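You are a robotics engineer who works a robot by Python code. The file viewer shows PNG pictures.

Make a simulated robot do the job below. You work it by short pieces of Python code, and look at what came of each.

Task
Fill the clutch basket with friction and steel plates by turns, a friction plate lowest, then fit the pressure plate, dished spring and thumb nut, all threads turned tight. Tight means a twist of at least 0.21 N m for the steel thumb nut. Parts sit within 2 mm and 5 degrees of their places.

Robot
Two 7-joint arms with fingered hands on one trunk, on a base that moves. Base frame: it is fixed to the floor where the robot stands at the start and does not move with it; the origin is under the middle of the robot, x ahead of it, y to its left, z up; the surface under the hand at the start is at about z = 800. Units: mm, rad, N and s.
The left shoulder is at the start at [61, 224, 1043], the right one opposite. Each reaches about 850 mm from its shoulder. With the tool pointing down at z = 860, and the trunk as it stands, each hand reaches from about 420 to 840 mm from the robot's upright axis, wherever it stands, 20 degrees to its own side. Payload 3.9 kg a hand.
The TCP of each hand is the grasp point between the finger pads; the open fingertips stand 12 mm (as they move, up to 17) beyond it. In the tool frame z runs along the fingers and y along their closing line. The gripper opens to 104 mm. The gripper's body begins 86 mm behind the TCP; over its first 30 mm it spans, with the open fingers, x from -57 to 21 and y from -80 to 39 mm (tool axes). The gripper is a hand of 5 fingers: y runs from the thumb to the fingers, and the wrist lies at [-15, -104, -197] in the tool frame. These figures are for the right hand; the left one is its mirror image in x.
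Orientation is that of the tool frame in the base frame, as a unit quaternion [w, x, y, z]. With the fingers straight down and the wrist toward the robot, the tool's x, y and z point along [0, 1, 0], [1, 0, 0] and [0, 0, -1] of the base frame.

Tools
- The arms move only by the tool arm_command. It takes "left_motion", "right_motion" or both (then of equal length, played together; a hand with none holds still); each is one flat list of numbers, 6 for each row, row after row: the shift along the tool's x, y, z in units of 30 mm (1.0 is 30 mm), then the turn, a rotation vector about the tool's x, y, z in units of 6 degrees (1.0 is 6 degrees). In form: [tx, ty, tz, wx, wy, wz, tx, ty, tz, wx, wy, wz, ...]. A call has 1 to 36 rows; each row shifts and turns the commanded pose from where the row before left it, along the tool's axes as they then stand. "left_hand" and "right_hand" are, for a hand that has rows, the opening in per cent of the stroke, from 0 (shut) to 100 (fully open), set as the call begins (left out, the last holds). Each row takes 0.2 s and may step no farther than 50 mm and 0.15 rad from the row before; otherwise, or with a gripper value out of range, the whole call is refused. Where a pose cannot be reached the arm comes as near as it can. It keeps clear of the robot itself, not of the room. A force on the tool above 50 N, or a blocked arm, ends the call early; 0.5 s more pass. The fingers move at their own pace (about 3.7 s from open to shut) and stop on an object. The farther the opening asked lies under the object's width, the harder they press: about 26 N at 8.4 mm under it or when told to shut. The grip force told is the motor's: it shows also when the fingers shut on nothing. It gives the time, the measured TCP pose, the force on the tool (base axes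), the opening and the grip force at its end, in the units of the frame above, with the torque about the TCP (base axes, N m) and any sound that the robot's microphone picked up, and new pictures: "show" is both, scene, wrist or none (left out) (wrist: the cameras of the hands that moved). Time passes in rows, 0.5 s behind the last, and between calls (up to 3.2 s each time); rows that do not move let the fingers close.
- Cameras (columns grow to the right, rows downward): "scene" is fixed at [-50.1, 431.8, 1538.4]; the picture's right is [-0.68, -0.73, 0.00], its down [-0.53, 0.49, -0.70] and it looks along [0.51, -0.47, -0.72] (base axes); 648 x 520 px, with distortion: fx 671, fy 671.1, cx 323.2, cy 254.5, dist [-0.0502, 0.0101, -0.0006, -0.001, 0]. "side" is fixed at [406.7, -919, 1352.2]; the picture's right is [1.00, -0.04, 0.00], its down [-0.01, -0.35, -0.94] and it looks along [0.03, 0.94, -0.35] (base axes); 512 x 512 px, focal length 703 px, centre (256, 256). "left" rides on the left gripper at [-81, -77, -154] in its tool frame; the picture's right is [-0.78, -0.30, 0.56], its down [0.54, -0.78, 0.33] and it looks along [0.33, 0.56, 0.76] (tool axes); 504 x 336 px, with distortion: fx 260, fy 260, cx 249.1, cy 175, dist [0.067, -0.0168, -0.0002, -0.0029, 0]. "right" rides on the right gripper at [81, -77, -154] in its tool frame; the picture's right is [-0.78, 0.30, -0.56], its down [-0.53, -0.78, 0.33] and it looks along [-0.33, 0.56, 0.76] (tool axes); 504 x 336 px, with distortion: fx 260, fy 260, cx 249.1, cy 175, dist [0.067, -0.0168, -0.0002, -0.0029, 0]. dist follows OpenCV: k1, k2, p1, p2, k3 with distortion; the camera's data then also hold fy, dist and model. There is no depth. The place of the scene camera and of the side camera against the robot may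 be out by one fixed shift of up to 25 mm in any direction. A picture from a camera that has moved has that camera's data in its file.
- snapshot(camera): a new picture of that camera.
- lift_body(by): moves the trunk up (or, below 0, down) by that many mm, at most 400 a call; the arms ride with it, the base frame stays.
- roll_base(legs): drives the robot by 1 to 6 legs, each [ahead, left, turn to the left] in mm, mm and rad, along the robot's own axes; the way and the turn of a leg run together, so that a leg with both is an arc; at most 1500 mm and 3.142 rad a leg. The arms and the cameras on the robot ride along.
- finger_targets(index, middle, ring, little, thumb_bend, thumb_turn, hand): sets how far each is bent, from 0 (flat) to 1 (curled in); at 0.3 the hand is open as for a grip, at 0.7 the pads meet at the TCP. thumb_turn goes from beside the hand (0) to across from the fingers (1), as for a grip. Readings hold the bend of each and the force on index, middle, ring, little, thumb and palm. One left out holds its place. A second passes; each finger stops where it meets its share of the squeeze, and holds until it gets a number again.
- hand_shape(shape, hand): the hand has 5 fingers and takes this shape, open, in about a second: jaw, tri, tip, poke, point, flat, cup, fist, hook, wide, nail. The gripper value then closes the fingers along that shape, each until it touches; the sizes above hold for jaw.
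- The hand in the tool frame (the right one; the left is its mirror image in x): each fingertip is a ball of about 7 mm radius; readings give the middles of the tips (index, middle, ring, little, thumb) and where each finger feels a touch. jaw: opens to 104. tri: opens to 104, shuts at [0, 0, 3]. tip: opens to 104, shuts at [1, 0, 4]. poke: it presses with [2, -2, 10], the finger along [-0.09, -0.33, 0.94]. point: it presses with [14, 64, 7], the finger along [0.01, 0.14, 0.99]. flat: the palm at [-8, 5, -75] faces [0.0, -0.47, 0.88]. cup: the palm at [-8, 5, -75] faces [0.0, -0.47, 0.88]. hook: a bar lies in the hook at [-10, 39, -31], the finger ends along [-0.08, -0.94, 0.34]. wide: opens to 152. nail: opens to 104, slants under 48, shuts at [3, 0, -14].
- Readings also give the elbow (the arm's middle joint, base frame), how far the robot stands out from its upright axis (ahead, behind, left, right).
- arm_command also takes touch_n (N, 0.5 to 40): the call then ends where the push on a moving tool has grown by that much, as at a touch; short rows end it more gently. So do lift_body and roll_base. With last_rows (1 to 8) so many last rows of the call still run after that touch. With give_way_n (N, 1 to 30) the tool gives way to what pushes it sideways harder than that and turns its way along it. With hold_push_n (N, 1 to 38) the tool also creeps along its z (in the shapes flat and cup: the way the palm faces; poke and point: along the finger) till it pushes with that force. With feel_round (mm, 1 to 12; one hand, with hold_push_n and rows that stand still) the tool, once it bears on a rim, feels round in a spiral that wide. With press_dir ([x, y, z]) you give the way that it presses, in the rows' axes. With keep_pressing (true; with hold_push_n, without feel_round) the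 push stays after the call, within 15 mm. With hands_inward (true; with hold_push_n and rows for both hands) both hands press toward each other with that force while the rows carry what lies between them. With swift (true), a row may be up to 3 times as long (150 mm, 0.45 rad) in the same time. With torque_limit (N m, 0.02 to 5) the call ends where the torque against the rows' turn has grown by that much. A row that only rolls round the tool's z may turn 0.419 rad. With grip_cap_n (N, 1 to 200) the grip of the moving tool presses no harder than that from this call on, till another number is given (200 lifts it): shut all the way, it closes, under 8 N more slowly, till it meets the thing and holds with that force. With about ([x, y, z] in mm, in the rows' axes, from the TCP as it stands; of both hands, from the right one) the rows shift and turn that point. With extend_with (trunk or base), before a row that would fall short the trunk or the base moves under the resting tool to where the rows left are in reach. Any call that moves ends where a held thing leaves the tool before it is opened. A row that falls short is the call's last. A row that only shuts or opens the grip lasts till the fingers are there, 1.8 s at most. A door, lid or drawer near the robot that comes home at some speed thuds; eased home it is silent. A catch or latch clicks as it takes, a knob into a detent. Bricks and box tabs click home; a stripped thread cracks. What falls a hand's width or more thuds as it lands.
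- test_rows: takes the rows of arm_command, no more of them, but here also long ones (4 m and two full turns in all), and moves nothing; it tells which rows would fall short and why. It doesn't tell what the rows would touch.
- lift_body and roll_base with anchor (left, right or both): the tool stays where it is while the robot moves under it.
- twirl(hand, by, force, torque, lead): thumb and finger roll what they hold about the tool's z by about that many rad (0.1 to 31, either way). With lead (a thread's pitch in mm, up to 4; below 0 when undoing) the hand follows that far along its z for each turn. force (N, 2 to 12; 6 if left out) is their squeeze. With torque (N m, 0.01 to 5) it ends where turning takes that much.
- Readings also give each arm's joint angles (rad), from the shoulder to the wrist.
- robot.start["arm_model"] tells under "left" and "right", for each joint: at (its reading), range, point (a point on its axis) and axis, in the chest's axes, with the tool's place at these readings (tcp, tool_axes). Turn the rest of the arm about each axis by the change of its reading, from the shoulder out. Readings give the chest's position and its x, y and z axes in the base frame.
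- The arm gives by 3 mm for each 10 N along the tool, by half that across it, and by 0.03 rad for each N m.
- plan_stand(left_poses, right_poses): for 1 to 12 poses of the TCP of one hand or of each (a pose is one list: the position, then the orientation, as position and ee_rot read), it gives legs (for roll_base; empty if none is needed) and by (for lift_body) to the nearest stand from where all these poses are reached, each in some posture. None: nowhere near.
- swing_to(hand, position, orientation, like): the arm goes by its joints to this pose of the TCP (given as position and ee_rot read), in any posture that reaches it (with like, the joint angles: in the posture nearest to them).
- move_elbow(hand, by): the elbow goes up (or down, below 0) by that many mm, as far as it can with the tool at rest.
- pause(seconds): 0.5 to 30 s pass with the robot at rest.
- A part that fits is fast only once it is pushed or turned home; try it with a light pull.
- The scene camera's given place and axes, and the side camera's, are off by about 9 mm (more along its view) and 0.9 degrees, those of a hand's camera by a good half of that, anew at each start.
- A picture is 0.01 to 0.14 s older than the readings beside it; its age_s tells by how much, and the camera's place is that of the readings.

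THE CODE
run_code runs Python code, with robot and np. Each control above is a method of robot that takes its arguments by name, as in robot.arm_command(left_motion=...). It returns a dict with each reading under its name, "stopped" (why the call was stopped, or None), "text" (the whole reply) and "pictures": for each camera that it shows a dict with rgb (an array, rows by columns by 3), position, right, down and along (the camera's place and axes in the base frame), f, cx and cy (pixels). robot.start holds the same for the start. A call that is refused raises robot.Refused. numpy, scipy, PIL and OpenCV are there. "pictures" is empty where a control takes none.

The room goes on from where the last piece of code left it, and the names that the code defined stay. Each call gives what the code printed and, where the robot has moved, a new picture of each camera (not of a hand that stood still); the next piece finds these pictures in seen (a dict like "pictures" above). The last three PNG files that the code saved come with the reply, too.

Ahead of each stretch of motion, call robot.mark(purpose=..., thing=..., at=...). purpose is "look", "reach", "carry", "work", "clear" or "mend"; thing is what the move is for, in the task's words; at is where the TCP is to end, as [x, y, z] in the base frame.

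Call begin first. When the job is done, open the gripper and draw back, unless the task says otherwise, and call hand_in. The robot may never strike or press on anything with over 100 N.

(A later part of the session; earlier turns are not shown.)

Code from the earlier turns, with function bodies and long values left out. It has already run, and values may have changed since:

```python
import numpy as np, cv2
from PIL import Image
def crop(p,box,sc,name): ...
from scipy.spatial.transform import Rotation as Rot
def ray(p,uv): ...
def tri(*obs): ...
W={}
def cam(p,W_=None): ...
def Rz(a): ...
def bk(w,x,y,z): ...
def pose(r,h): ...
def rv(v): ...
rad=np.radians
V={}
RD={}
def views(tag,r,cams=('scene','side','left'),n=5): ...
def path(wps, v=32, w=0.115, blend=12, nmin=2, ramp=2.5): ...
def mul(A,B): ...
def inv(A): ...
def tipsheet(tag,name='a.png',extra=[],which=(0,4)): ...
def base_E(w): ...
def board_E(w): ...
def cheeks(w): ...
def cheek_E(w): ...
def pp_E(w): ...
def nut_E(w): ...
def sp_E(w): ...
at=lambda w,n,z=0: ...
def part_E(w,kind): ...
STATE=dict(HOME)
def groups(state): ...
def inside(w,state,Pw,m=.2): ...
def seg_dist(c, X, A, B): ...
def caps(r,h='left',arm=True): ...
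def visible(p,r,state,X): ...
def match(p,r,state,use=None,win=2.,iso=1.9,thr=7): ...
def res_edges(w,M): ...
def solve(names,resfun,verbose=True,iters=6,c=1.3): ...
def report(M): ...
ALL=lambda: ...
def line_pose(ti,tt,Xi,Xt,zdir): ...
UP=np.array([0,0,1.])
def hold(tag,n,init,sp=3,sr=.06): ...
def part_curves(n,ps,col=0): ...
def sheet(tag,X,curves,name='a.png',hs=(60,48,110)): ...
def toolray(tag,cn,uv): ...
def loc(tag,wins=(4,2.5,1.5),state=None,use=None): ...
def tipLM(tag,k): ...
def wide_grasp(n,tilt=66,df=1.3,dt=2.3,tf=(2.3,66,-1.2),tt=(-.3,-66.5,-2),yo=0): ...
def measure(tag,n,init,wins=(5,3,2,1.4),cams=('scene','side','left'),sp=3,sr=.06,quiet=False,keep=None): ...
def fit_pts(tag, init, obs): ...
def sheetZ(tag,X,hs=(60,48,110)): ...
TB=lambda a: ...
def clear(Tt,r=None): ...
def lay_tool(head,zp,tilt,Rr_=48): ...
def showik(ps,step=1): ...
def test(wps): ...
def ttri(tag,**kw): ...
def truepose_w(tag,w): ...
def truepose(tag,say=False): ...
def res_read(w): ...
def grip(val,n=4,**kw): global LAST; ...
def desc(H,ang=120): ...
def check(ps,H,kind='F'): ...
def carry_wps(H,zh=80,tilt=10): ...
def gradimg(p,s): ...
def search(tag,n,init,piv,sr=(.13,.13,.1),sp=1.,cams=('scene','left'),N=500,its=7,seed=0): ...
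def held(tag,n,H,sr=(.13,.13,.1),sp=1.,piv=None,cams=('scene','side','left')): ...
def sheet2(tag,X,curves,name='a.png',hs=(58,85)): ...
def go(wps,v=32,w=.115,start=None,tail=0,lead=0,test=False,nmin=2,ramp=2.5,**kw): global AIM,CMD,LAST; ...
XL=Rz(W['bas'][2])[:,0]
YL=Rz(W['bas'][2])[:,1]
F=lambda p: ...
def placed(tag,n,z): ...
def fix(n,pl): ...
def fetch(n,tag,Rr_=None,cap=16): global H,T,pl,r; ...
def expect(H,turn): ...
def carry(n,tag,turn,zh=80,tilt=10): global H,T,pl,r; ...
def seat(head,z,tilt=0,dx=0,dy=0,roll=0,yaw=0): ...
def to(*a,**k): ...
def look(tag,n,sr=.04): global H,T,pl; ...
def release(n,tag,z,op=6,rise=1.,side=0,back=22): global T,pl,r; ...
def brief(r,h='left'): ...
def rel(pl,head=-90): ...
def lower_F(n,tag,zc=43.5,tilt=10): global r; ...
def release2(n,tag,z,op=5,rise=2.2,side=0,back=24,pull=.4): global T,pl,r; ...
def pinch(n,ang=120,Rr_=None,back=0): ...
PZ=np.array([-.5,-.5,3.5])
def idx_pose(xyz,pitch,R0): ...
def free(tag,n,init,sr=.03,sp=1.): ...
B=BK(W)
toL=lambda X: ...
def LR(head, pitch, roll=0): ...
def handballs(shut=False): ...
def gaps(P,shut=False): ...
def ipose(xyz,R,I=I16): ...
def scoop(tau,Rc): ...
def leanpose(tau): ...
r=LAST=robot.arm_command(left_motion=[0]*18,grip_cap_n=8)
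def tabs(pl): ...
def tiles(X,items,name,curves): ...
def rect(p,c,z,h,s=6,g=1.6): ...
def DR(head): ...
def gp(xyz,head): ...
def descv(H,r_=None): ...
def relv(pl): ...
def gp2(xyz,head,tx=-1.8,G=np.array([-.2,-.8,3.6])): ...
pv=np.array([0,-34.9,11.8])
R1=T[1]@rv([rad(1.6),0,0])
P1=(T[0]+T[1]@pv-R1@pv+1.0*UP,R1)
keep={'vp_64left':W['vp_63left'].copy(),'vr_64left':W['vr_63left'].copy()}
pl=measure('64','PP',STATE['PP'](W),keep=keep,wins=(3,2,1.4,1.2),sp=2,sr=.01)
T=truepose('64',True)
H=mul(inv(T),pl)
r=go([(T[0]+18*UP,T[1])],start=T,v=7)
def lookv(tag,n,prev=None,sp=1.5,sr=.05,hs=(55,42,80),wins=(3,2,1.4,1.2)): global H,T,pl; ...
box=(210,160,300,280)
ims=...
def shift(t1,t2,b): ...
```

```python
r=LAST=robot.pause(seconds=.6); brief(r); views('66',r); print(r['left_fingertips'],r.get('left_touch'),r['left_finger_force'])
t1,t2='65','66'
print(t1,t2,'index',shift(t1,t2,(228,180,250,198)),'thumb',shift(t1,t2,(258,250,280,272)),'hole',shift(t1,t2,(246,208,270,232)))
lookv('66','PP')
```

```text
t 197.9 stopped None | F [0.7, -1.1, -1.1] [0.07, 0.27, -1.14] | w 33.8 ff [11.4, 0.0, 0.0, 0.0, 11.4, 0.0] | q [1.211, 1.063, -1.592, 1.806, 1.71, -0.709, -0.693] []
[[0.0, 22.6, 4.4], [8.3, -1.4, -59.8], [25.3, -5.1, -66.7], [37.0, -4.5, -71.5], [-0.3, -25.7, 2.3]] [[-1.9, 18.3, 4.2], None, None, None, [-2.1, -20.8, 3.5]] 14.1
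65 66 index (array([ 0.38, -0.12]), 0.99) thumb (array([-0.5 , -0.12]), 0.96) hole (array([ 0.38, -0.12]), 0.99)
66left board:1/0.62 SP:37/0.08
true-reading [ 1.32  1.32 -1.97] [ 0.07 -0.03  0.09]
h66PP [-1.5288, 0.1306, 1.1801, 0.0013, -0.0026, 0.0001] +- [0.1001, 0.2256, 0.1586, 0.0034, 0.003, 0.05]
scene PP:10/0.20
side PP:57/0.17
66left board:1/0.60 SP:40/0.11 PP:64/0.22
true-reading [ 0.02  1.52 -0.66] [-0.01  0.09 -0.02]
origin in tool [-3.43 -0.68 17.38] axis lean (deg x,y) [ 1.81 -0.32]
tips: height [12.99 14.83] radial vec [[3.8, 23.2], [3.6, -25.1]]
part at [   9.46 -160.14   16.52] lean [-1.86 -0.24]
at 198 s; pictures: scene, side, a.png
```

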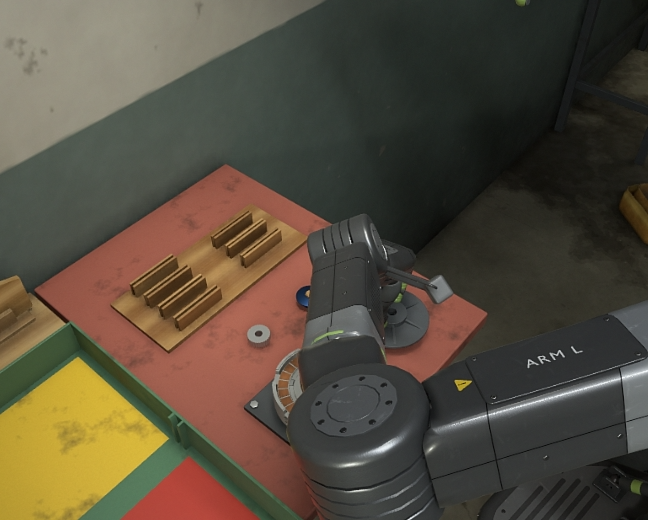

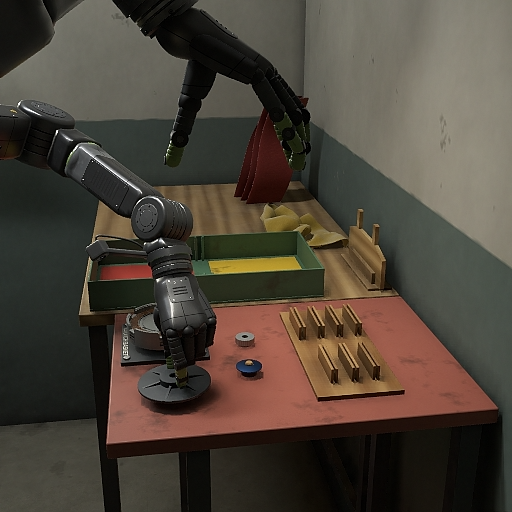

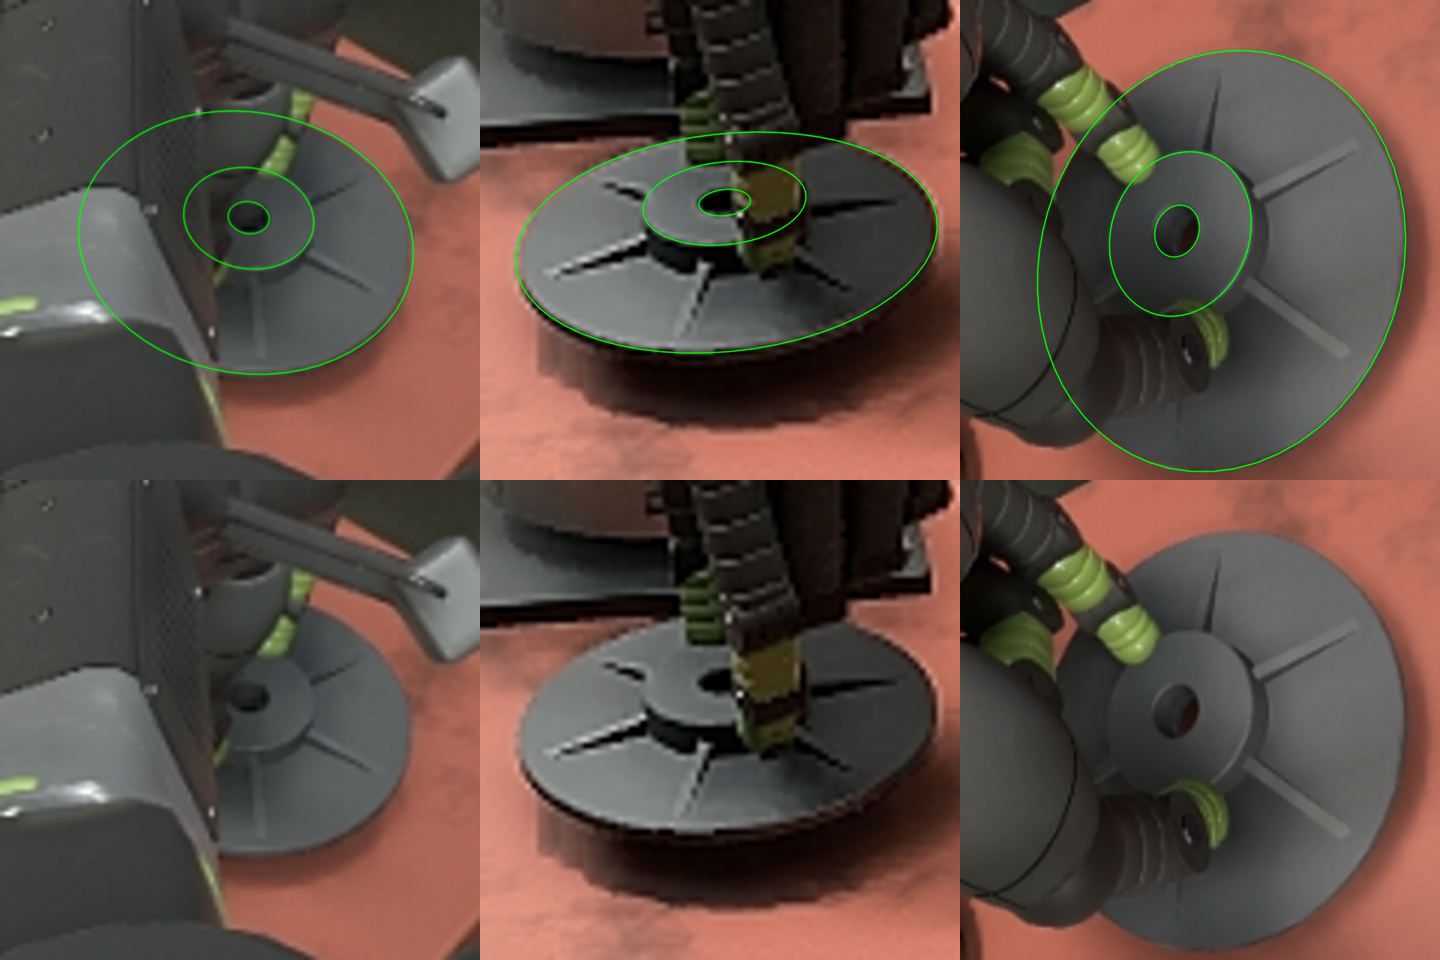

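```python
def vpose(xyz,head,Hh=None):
    # tool pose that puts the held round part upright with its origin at xyz (layout)
    Hh=Hh or H; R=DR(head); ax=R@Hh[1][:,2]; c=np.cross(ax,UP); R=rv(c/max(np.linalg.norm(c),1e-9)*np.arcsin(np.linalg.norm(c)))@R
    return bk(W,*xyz)-R@Hh[0],R
He=(H[0]+[-.6,0,.4],H[1])
wps=[vpose((8,-140,58),-76,He),vpose((4,-85,88),-68,He),vpose((1,-22,87),-61,He),vpose((0,0,77),-60,He)]
r=go(wps,start=T,v=[28,36,36,18],ramp=2,grip_cap_n=7); print(r['left_fingertips'],r.get('left_touch'),r['left_finger_force'])
e=lookv('67','PP',hs=(55,50,95))
```

```text
rows 9 reading-cmd [-2.44 -4.79 -0.13] [ 0.38  0.21 -0.2 ]
[[0.1, 15.8, 3.6], [7.8, -3.9, -47.8], [25.1, -7.0, -56.0], [36.3, -8.0, -61.4], [0.4, -15.4, 3.7]] None 0.0
t 200.0 stopped stopped in row 9 (left hand): the held thing left the tool; the commanded pose is now the measured one | F [0.2, -0.4, 0.5] None | w 15.0 ff [0.0, 0.0, 0.1, 0.0, 0.0, 0.0] | q [1.215, 1.473, -1.47, 1.845, 1.932, -0.808, -0.78] []
67left basket:81/0.14 base:33/0.13 board:25/0.10 SP:19/0.14 S3:3/0.70 F1:26/0.28
true-reading [ 1.96  0.66 -0.39] [ 0.02 -0.16  0.  ]
h67PP [1.9871, -0.4159, -0.61, 0.0372, -0.0102, -0.0001] +- [0.1674, 0.1135, 0.2179, 0.0077, 0.0063, 0.05]
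side PP:15/0.39
67left basket:78/0.13 base:33/0.12 board:26/0.11 SP:18/0.14 S3:3/0.73 F1:27/0.26 PP:30/0.55
true-reading [ 1.96  0.68 -0.36] [ 0.01 -0.14 -0.  ]
origin in tool [-2.07  0.86 17.97] axis lean (deg x,y) [ 3.56 -1.68]
tips: height [14.64 13.61] radial vec [[3.1, 14.5], [3.3, -16.7]]
part at [ 1.09 -4.7  78.69] lean [-0.92 -2.46]
at 200 s; pictures: scene, left, side, a.png
```

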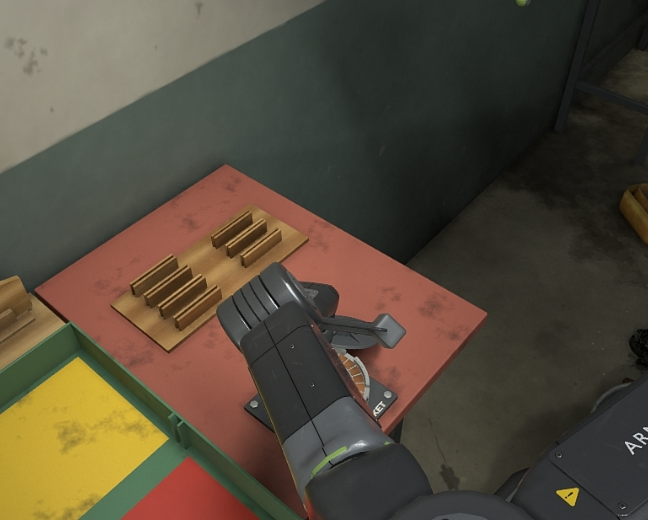

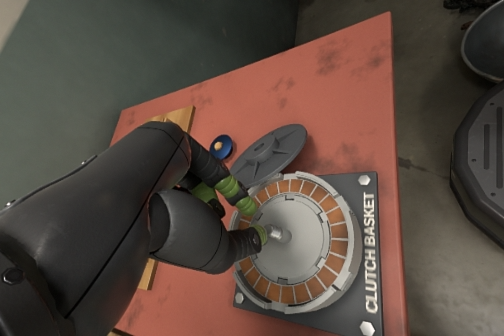

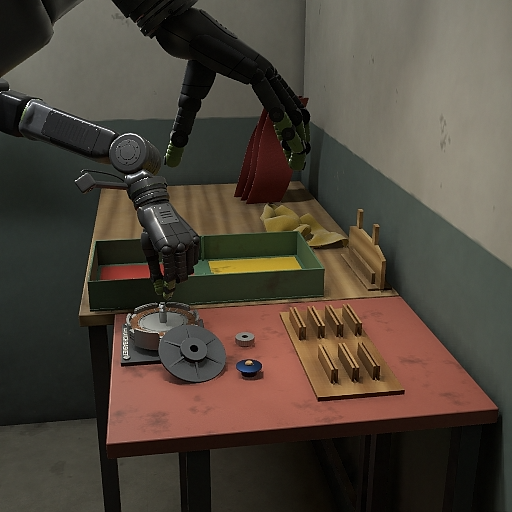

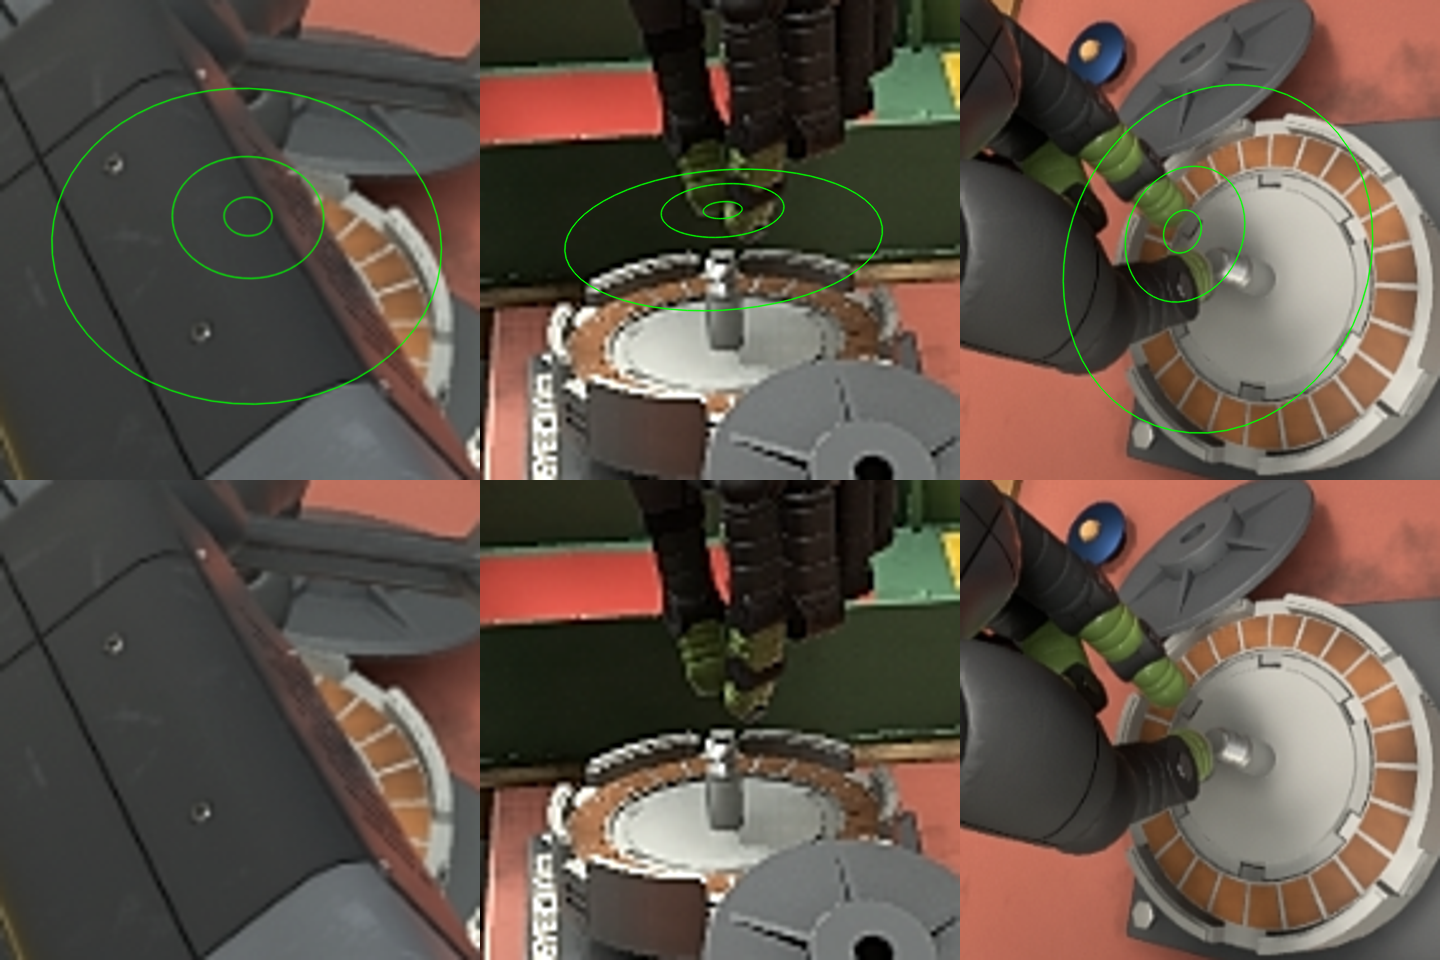

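```python
print(LAST['text'][:400]); print([l for l in LAST['text'].split('\n') if 'sound' in l or 'heard' in l or 'thud' in l])
views('68',LAST,n=10); T=loc('68')
crop(np.clip(V['68']['left']['f32']*1.4,0,255).astype(np.uint8),(200,110,380,320),5,'a.png')
crop(np.clip(V['68']['side']['f32']*1.7,0,255).astype(np.uint8),(110,290,280,400),7,'b.png')
crop(np.clip(V['68']['scene']['f32']*1.4,0,255).astype(np.uint8),(290,290,410,420),7,'c.png')
print(tri((cam(V['68']['left']),(265,149)),(cam(V['68']['side']),(194.3,348.5))))
```

```text
clock: 200.0
left_position: [299.9, 135.2, 896.4]
left_ee_rot: [0.004, 0.949, 0.315, -0.014]
left_wrist_force: [0.2, -0.4, 0.5]
left_ft_torque: [-0.04, 0.01, 0.0]
left_gripper_width: 15.0
left_finger_force: 0.0
left_shape: tip
left_bend: [0.62, 0.93, 0.95, 0.96, 0.64, 1.0]
left_finger forces: [0.0, 0.0, 0.1, 0.0, 0.0, 0.0]
left_fingertips: [[0.1, 15.8, 3.6], [7.8, -3.9, -47.8], [25.1, -7.0, -56.0]
[]
68left basket:161/0.16 base:36/0.13 board:25/0.10 SP:19/0.14 S3:29/0.34 F1:66/0.36
true-reading [ 1.97  0.64 -0.4 ] [ 0.04 -0.17  0.  ]
(array([351.35,  49.09, 832.46]), [3.6, 3.6])
at 200 s; pictures: a.png, b.png, c.png
```

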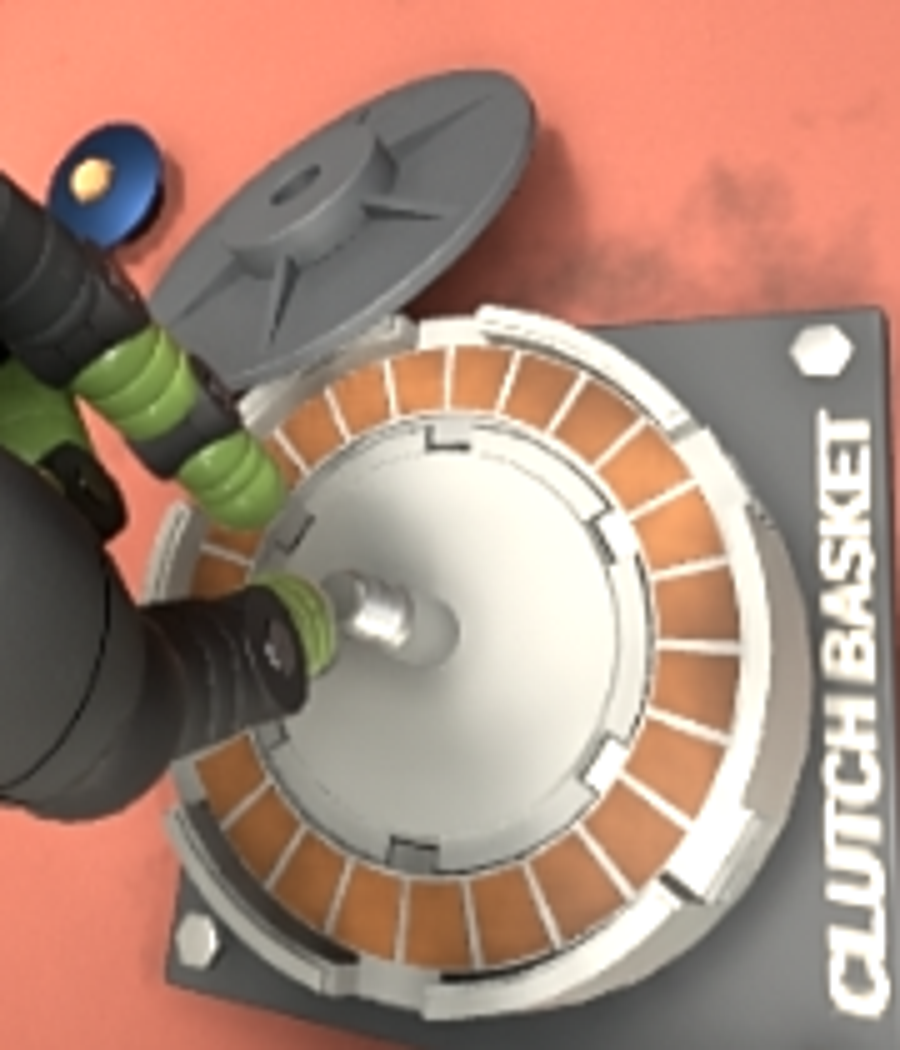

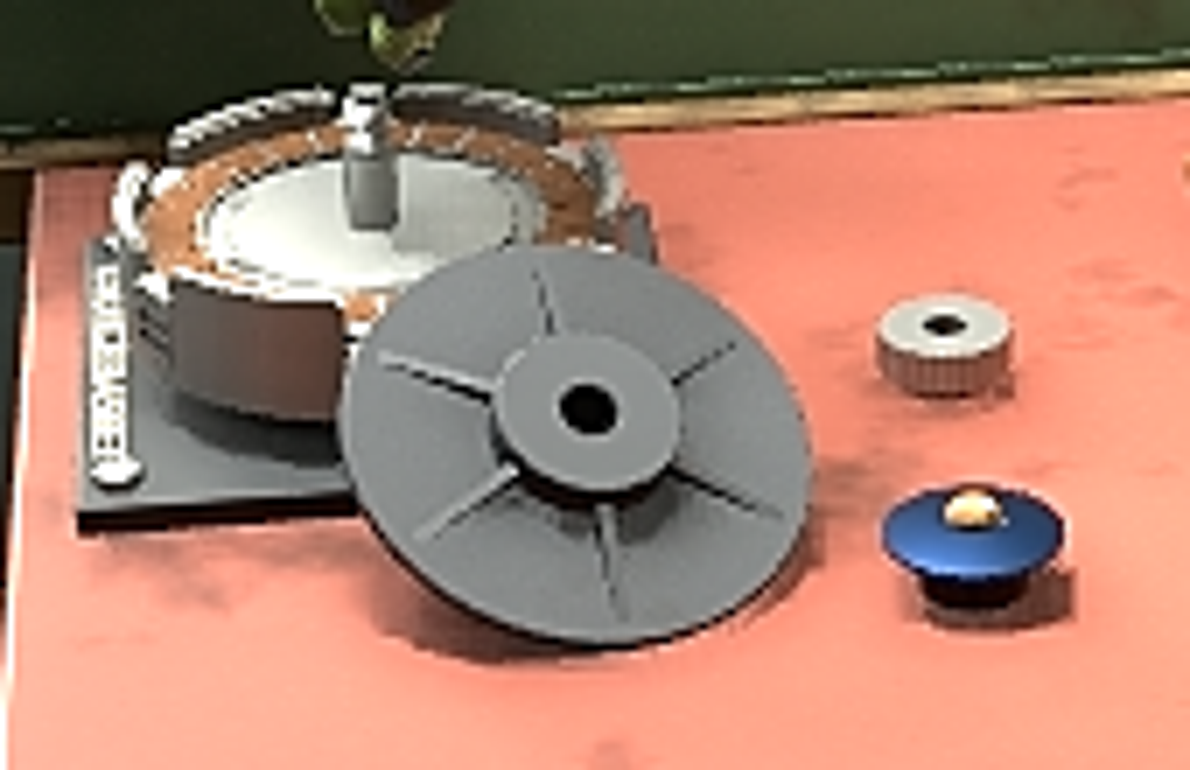

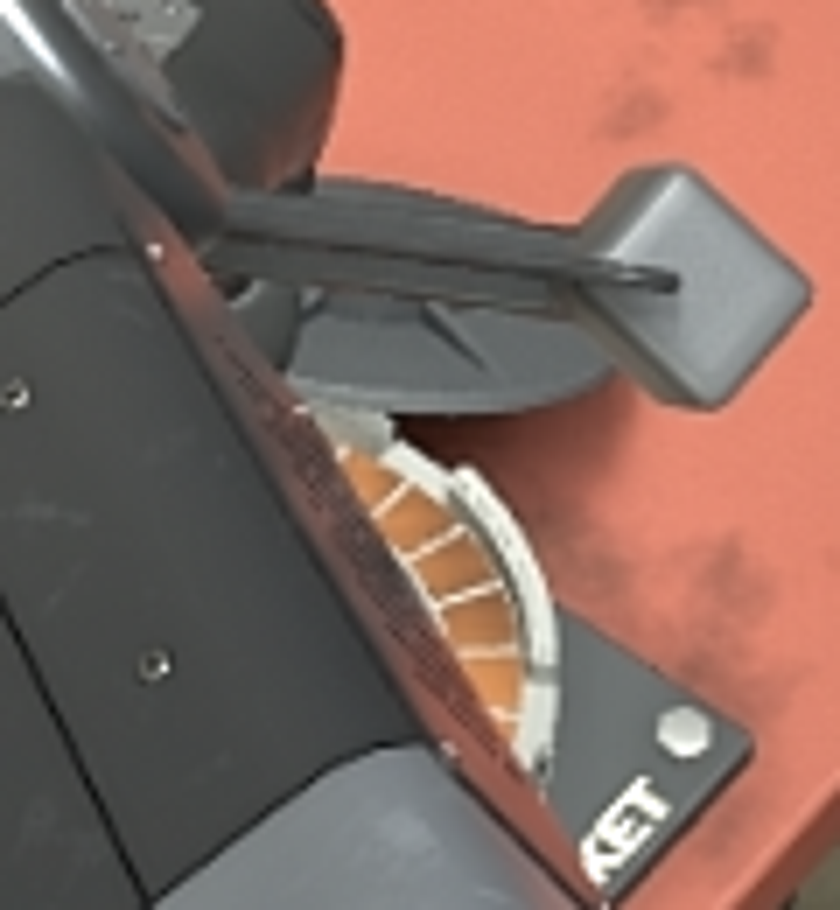

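```python
X,e=tri((cam(V['68']['left']),(258.5,146.5)),(cam(V['68']['side']),(193.5,347.8))); print(toL(X),e)
c=toL(X); a=np.arctan2(c[1],c[0]); Rl=B[1]@Rz(a)@rv([0,rad(30),0]); init=(X-Rl@[0,0,12.8],Rl)
keep={k:W[k] for k in ('vp_68left','vr_68left')}
p0=search('68','PP',init,X,sr=(.08,.08,.001),sp=1,cams=('side','left'))
pl=measure('68','PP',p0,keep=keep,wins=(2.5,1.6,1.2)); relv(pl)
n_=B[1].T@pl[1][:,2]; a=np.arctan2(n_[1],n_[0]); tl=np.arccos(n_[2]); print('downhill heading',np.degrees(a),'tilt',np.degrees(tl))
LEAN=(pl[0],B[1]@Rz(a)@rv([0,tl,0]))
for d in range(0,360,15):
    Q=toL(LEAN[0]+LEAN[1]@Rz(rad(d))@[53.2,0,0]); print(d,Q,round(np.hypot(*Q[:2]),1))
sheet('68',pl[0],part_curves('PP',pl),hs=(55,42,55))
pf=measure('68','F1',seat(-90,38.8),keep=keep,wins=(1.6,1.2),sp=1.5,sr=.03,quiet=True); rel(pf)
```

```text
[ 43.29 -96.58  37.3 ] [0.1, 0.1]
h68PP [0.2898, -0.291, -0.3107, 0.0066, 0.0039, -0.0] +- [0.076, 0.0879, 0.0822, 0.0156, 0.0253, 0.0522]
side PP:86/0.20
68left basket:149/0.15 base:34/0.11 board:26/0.14 SP:18/0.13 S3:29/0.36 F1:67/0.38 PP:91/0.16
part at [ 40.87 -90.86  25.49] lean [ 11.79 -25.93]
downhill heading -65.54978377987324 tilt 29.80982666769557
0 [  59.98 -132.88   -0.95] 145.8
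15 [  71.86 -125.75   -0.05] 144.8
30 [  81.63 -116.24    2.59] 142.0
45 [  88.63 -105.      6.79] 137.4
60 [ 92.37 -92.8   12.27] 130.9
75 [ 92.6  -80.47  18.65] 122.7
90 [ 89.3  -68.84  25.49] 112.8
105 [ 82.71 -58.71  32.34] 101.4
120 [ 73.26 -50.78  38.72] 89.1
135 [ 61.61 -45.58  44.19] 76.6
150 [ 48.54 -43.46  48.4 ] 65.2
165 [ 34.95 -44.57  51.04] 56.6
180 [ 21.77 -48.84  51.94] 53.5
195 [  9.88 -55.97  51.04] 56.8
210 [  0.11 -65.48  48.4 ] 65.5
225 [ -6.88 -76.72  44.19] 77.0
240 [-10.62 -88.92  38.72] 89.5
255 [ -10.85 -101.25   32.34] 101.8
270 [  -7.56 -112.88   25.49] 113.1
285 [  -0.96 -123.     18.65] 123.0
300 [   8.49 -130.94   12.27] 131.2
315 [  20.14 -136.14    6.79] 137.6
330 [  33.21 -138.26    2.59] 142.2
345 [  46.79 -137.15   -0.05] 144.9
part: toward hand 0.06, sideways(+X) 0.05, z 38.99 | yaw 0.21 tilt 0.06 roll -0.10
at 200 s; pictures: a.png
```

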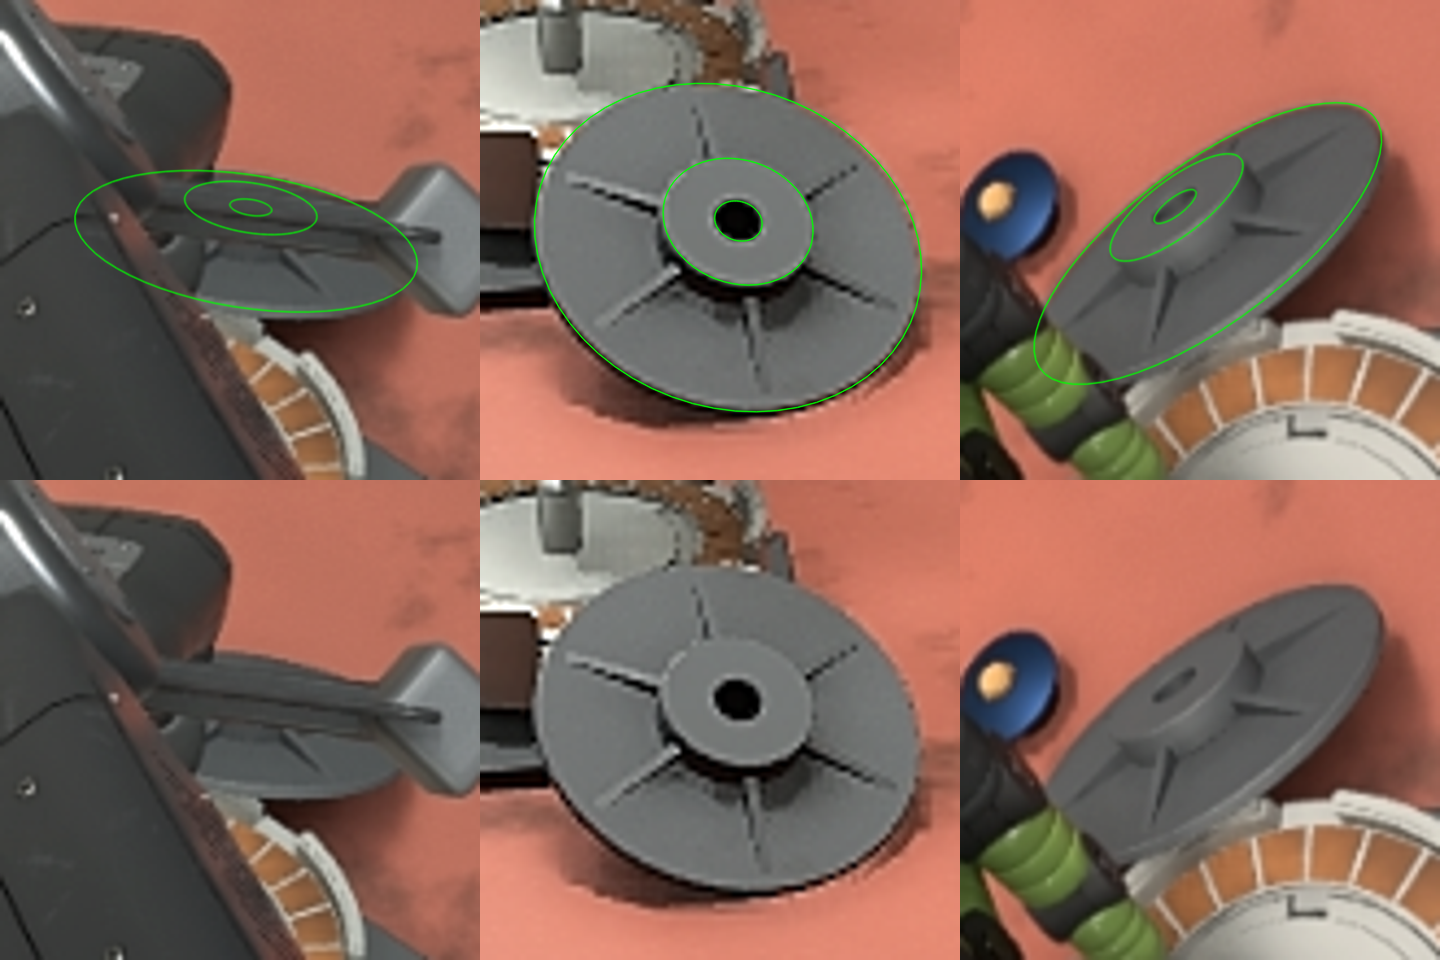

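```python
fix('PP',LEAN)
q_=cam(V['68']['side'])
for uv in [(383,357),(425,540),(535,272),(738,342),(783,518),(618,620)]:
    o,d=ray(q_,(110+uv[0]/7-.5,290+uv[1]/7-.5)); o=LEAN[1].T@(o-LEAN[0]); d=LEAN[1].T@d; X=o+d*(3.5-o[2])/d[2]; print('rib',round(np.degrees(np.arctan2(X[1],X[0]))%360),np.hypot(*X[:2]).round(1))
def pp_pinch(d,dz,Rr=43,back=0,tw=(-3,0,-3)):
    c=LEAN[0]+LEAN[1]@Rz(rad(d))@[Rr,0,2.3]; z=-LEAN[1]@Rz(rad(dz))[:,0]; y=-LEAN[1][:,2]; R=np.c_[np.cross(y,z),y,z]; R2=R@rv(np.radians(tw))
    return c-back*z-R2@PZ,R2
for d,dz in [(230,230),(234,234),(238,238),(240,232),(245,230),(250,228),(255,225)]:
    print(d,dz,gaps(pp_pinch(d,dz)),gaps(pp_pinch(d,dz,back=24)))
g=pp_pinch(242,232); pre=pp_pinch(242,232,back=24)
via1=(bk(W,-12,-60,100),LR(75,58)); via2=(pre[0]+26*UP-10*YL,LR(5,26,18))
ps=path([T,via1,via2,pre,g],v=[20,20,14,9],w=.125); print(len(ps)); showik(ps[::3]+ps[-1:]); print([min(gaps(P).values()) for P in ps])
for hd,pt in [(30,0),(30,6),(90,0),(90,6)]:
    R=LR(hd,pt); print(hd,pt); showik([(bk(W,-43*np.cos(rad(hd)),-43*np.sin(rad(hd)),z),R) for z in (95,68)])
test([via1,via2,pre,g])
```

```text
rib 225 46.6
rib 287 46.5
rib 167 44.4
rib 104 47.5
rib 45 48.2
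rib 344 47.6
230 230 {'table': 17.7, 'wall': 3.0, 'stud': 56.6, 'base': 11.2, 'bolt': 52.5, 'nut': 123.9, 'sp': 101.0} {'table': 25.3, 'wall': 8.5, 'stud': 62.1, 'base': 18.8, 'bolt': 74.7, 'nut': 144.1, 'sp': 125.0}
234 234 {'table': 16.2, 'wall': 7.5, 'stud': 61.1, 'base': 9.7, 'bolt': 53.6, 'nut': 125.5, 'sp': 100.8} {'table': 23.2, 'wall': 13.5, 'stud': 67.1, 'base': 16.7, 'bolt': 76.0, 'nut': 146.3, 'sp': 124.8}
238 238 {'table': 13.3, 'wall': 11.6, 'stud': 65.2, 'base': 7.5, 'bolt': 54.7, 'nut': 127.0, 'sp': 100.6} {'table': 19.6, 'wall': 18.3, 'stud': 71.9, 'base': 13.8, 'bolt': 77.2, 'nut': 148.3, 'sp': 124.4}
240 232 {'table': 14.5, 'wall': 10.7, 'stud': 64.3, 'base': 8.2, 'bolt': 55.3, 'nut': 127.8, 'sp': 100.3} {'table': 21.8, 'wall': 16.3, 'stud': 69.9, 'base': 15.4, 'bolt': 76.9, 'nut': 147.8, 'sp': 124.3}
245 230 {'table': 13.0, 'wall': 12.9, 'stud': 66.5, 'base': 7.2, 'bolt': 56.5, 'nut': 129.4, 'sp': 99.6} {'table': 20.6, 'wall': 18.3, 'stud': 71.9, 'base': 14.5, 'bolt': 77.3, 'nut': 148.7, 'sp': 123.6}
250 228 {'table': 11.4, 'wall': 14.9, 'stud': 68.5, 'base': 6.3, 'bolt': 57.6, 'nut': 130.8, 'sp': 98.7} {'table': 19.4, 'wall': 20.2, 'stud': 73.8, 'base': 13.6, 'bolt': 77.5, 'nut': 149.3, 'sp': 122.6}
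255 225 {'table': 9.8, 'wall': 16.0, 'stud': 69.6, 'base': 5.8, 'bolt': 58.6, 'nut': 132.1, 'sp': 97.6} {'table': 18.3, 'wall': 21.0, 'stud': 74.6, 'base': 12.8, 'bolt': 77.2, 'nut': 149.4, 'sp': 121.2}
29
0.0 [ 1.13  1.45 -1.38  1.79  1.95 -0.83 -0.82] elbow [ -26.  313. 1171.] wrist [ 256.  232. 1093.] tcp [302. 136. 896.]
0.0 [ 1.14  1.37 -1.33  1.81  1.8  -0.99 -0.81] elbow [  -3.  308. 1161.] wrist [ 274.  198. 1106.] tcp [300. 122. 897.]
0.0 [ 1.24  1.23 -1.37  1.86  1.62 -1.23 -0.83] elbow [  41.  292. 1153.] wrist [ 297.  133. 1119.] tcp [297. 100. 898.]
0.0 [ 1.38  1.08 -1.54  1.9   1.5  -1.39 -0.89] elbow [  88.  270. 1159.] wrist [ 306.   63. 1122.] tcp [294.  78. 899.]
0.0 [ 1.45  1.02 -1.67  2.01  1.35 -1.43 -1.02] elbow [ 106.  259. 1165.] wrist [ 282.   18. 1111.] tcp [292.  68. 893.]
0.0 [ 1.46  0.97 -1.77  2.13  1.16 -1.47 -1.16] elbow [ 118.  251. 1164.] wrist [ 248.  -14. 1093.] tcp [290.  59. 886.]
0.0 [ 1.43  0.95 -1.84  2.23  0.94 -1.52 -1.32] elbow [ 122.  246. 1155.] wrist [ 209.  -33. 1072.] tcp [287.  50. 879.]
0.0 [ 1.33  0.96 -1.87  2.32  0.67 -1.56 -1.55] elbow [ 115.  248. 1136.] wrist [ 170.  -37. 1048.] tcp [285.  40. 872.]
0.0 [ 1.05  1.09 -1.78  2.34  0.27 -1.44 -1.87] elbow [  62.  272. 1103.] wrist [ 134.   -5. 1004.] tcp [285.  47. 847.]
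0.0 [ 0.97  1.08 -1.68  2.26  0.26 -1.39 -1.95] elbow [  59.  270. 1091.] wrist [151.  -2. 993.] tcp [304.  47. 838.]
0.0 [ 0.94  1.07 -1.64  2.26  0.26 -1.39 -1.97] elbow [  56.  270. 1087.] wrist [152.  -2. 993.] tcp [306.  47. 838.]
[13.6, 13.6, 14.0, 15.4, 17.3, 20.3, 24.7, 30.1, 34.8, 35.1, 34.1, 32.4, 31.1, 29.9, 29.1, 28.5, 28.3, 28.3, 28.7, 29.3, 30.2, 31.2, 29.5, 24.3, 17.3, 12.4, 9.7, 8.2, 7.6]
30 0
0.0 [ 0.97  1.06 -1.75  2.37  0.02 -1.8  -1.05] elbow [  62.  267. 1087.] wrist [116. -18. 999.] tcp [264. 112. 894.]
0.0 [ 0.69  1.04 -1.51  2.3  -0.09 -1.76 -1.15] elbow [  35.  263. 1050.] wrist [116. -18. 972.] tcp [264. 112. 867.]
30 6
0.0 [ 1.1   1.09 -1.81  2.39  0.2  -1.73 -1.03] elbow [  67.  272. 1110.] wrist [ 126.  -11. 1019.] tcp [264. 112. 894.]
0.0 [ 0.95  1.07 -1.71  2.33  0.11 -1.7  -1.06] elbow [  57.  269. 1086.] wrist [126. -11. 992.] tcp [264. 112. 867.]
90 0
0.0 [ 1.62  0.41 -2.26  1.57  1.35 -1.79 -0.24] elbow [ 227.  108. 1188.] wrist [343. -98. 999.] tcp [304.  96. 894.]
0.0 [ 1.54  0.4  -2.24  1.52  1.31 -1.77 -0.24] elbow [ 227.  104. 1166.] wrist [343. -98. 972.] tcp [304.  96. 867.]
90 6
0.0 [ 1.63  0.48 -2.2   1.63  1.34 -1.75 -0.26] elbow [ 218.  129. 1193.] wrist [ 342.  -87. 1019.] tcp [304.  96. 894.]
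0.0 [ 1.56  0.47 -2.18  1.58  1.3  -1.73 -0.26] elbow [ 219.  125. 1171.] wrist [342. -87. 992.] tcp [304.  96. 867.]
every row is in reach
left fingertips at the last pose, as now bent (base frame): [[309.0, 51.0, 829.0], [263.0, 39.0, 855.0], [253.0, 22.0, 855.0], [246.0, 12.0, 855.0], [313.0, 43.0, 846.0]]
at 200 s; pictures: scene, side
```

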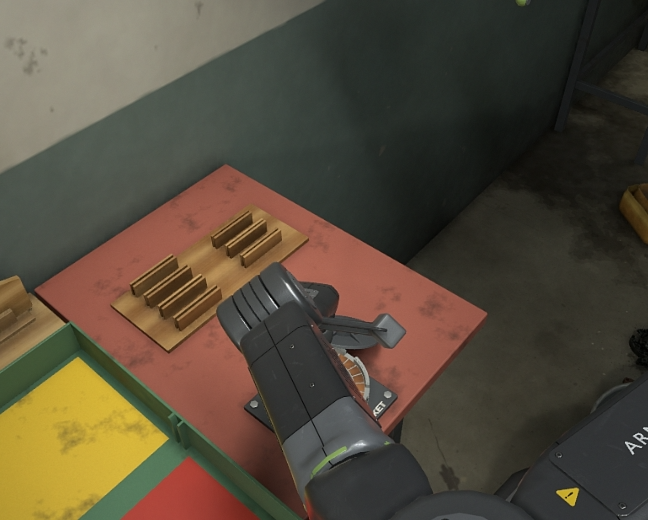

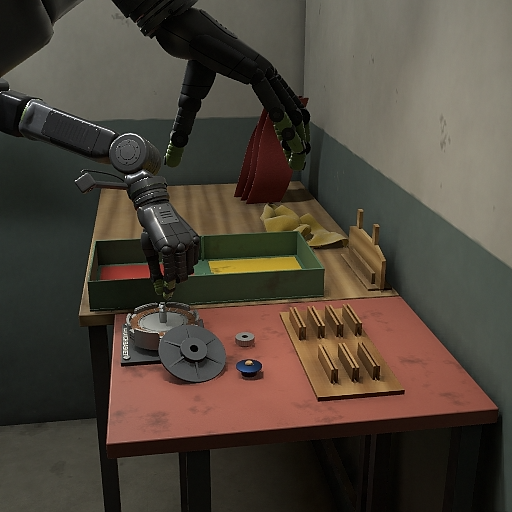

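```python
g=pp_pinch(240,236); pre=pp_pinch(240,236,back=27)
via1=(bk(W,-14,-58,98),LR(66,62,4)); via2=(pre[0]+24*UP-8*YL-3*XL,LR(6,25,20))
ps=path([T,via1,via2,pre,g],v=[20,20,14,9],w=.13)
def ppgap(P):
    Hb=handballs(); Q=(Hb[:,:3]@P[1].T+P[0]-LEAN[0])@LEAN[1]; return round(float((np.hypot(np.maximum(np.hypot(Q[:,0],Q[:,1])-53.3,0),np.maximum(np.abs(Q[:,2]-2.5)-2.5,0))-Hb[:,3]).min()),1)
print(len(ps),[ppgap(P) for P in ps],[min(gaps(P).values()) for P in ps])
robot.mark(purpose='mend',thing='pressure plate',at=F(g[0]))
g0=pp_pinch(240,236,back=8)
r=go([via1,via2,pre,g0],start=T,v=[20,20,14,9],w=.13,left_hand=20,grip_cap_n=15); brief(r); views('69',r)
T=loc('69'); keep={k:W[k] for k in ('vp_69left','vr_69left')}
pl=measure('69','PP',LEAN,keep=keep,wins=(2.5,1.6,1.2),sp=1.5,sr=.02); T=truepose('69',True); relv(pl)
print('tips in plate',((np.array(LAST['left_fingertips'])[[0,4]]@T[1].T+T[0]-pl[0])@pl[1]@Rz(rad(240))), 'rot err',np.degrees(Rot.from_matrix(g[1].T@T[1]).as_rotvec()))
sheet('69',pl[0],part_curves('PP',pl),hs=(65,52,85))
```

```text
28 [45.9, 45.1, 42.9, 39.7, 37.1, 35.3, 34.0, 33.3, 33.2, 33.4, 33.5, 32.2, 30.6, 29.1, 27.8, 26.6, 25.5, 24.6, 23.8, 23.1, 22.5, 20.1, 15.0, 11.7, 6.3, 5.3, 5.3, 5.3] [13.6, 13.6, 13.6, 14.5, 15.6, 17.4, 20.3, 24.3, 29.2, 33.6, 33.6, 31.9, 30.1, 28.6, 27.5, 26.9, 26.7, 27.0, 27.6, 28.7, 30.1, 29.4, 24.6, 15.4, 11.8, 9.3, 7.9, 7.4]
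rows 26 reading-cmd [1.3  0.94 0.57] [-0.17 -0.11  0.11]
t 206.0 stopped None | F [-0.7, 0.7, 0.2] None | w 21.3 ff [0.0, 0.0, 0.0, 0.1, 0.1, 0.0] | q [1.292, 0.972, -2.084, 2.304, 0.264, -1.473, -1.656] []
69left basket:207/0.18 base:42/0.32 board:95/0.13 NUT:42/0.47 SP:40/0.15 S3:51/0.39 F1:110/0.33 PP:83/0.27
true-reading [ 0.31  0.51 -0.77] [ 0.08 -0.22  0.15]
h69PP [-0.1692, -0.3596, 0.0059, -0.0034, -0.0017, 0.0002] +- [0.076, 0.0658, 0.0741, 0.0054, 0.0085, 0.0174]
scene PP:30/0.16
side PP:81/0.18
69left basket:202/0.18 base:42/0.27 board:95/0.13 NUT:42/0.48 SP:40/0.13 S3:51/0.40 F1:107/0.34 PP:82/0.18
true-reading [ 0.29  0.49 -0.73] [ 0.07 -0.21  0.14]
part at [ 40.66 -91.2   25.5 ] lean [ 11.73 -25.75]
tips in plate [[ 51.59  -1.95 -16.17]
 [ 51.18  -2.38  19.19]] rot err [ 0.06 -0.24 -0.22]
at 206 s; pictures: scene, left, side, a.png
```

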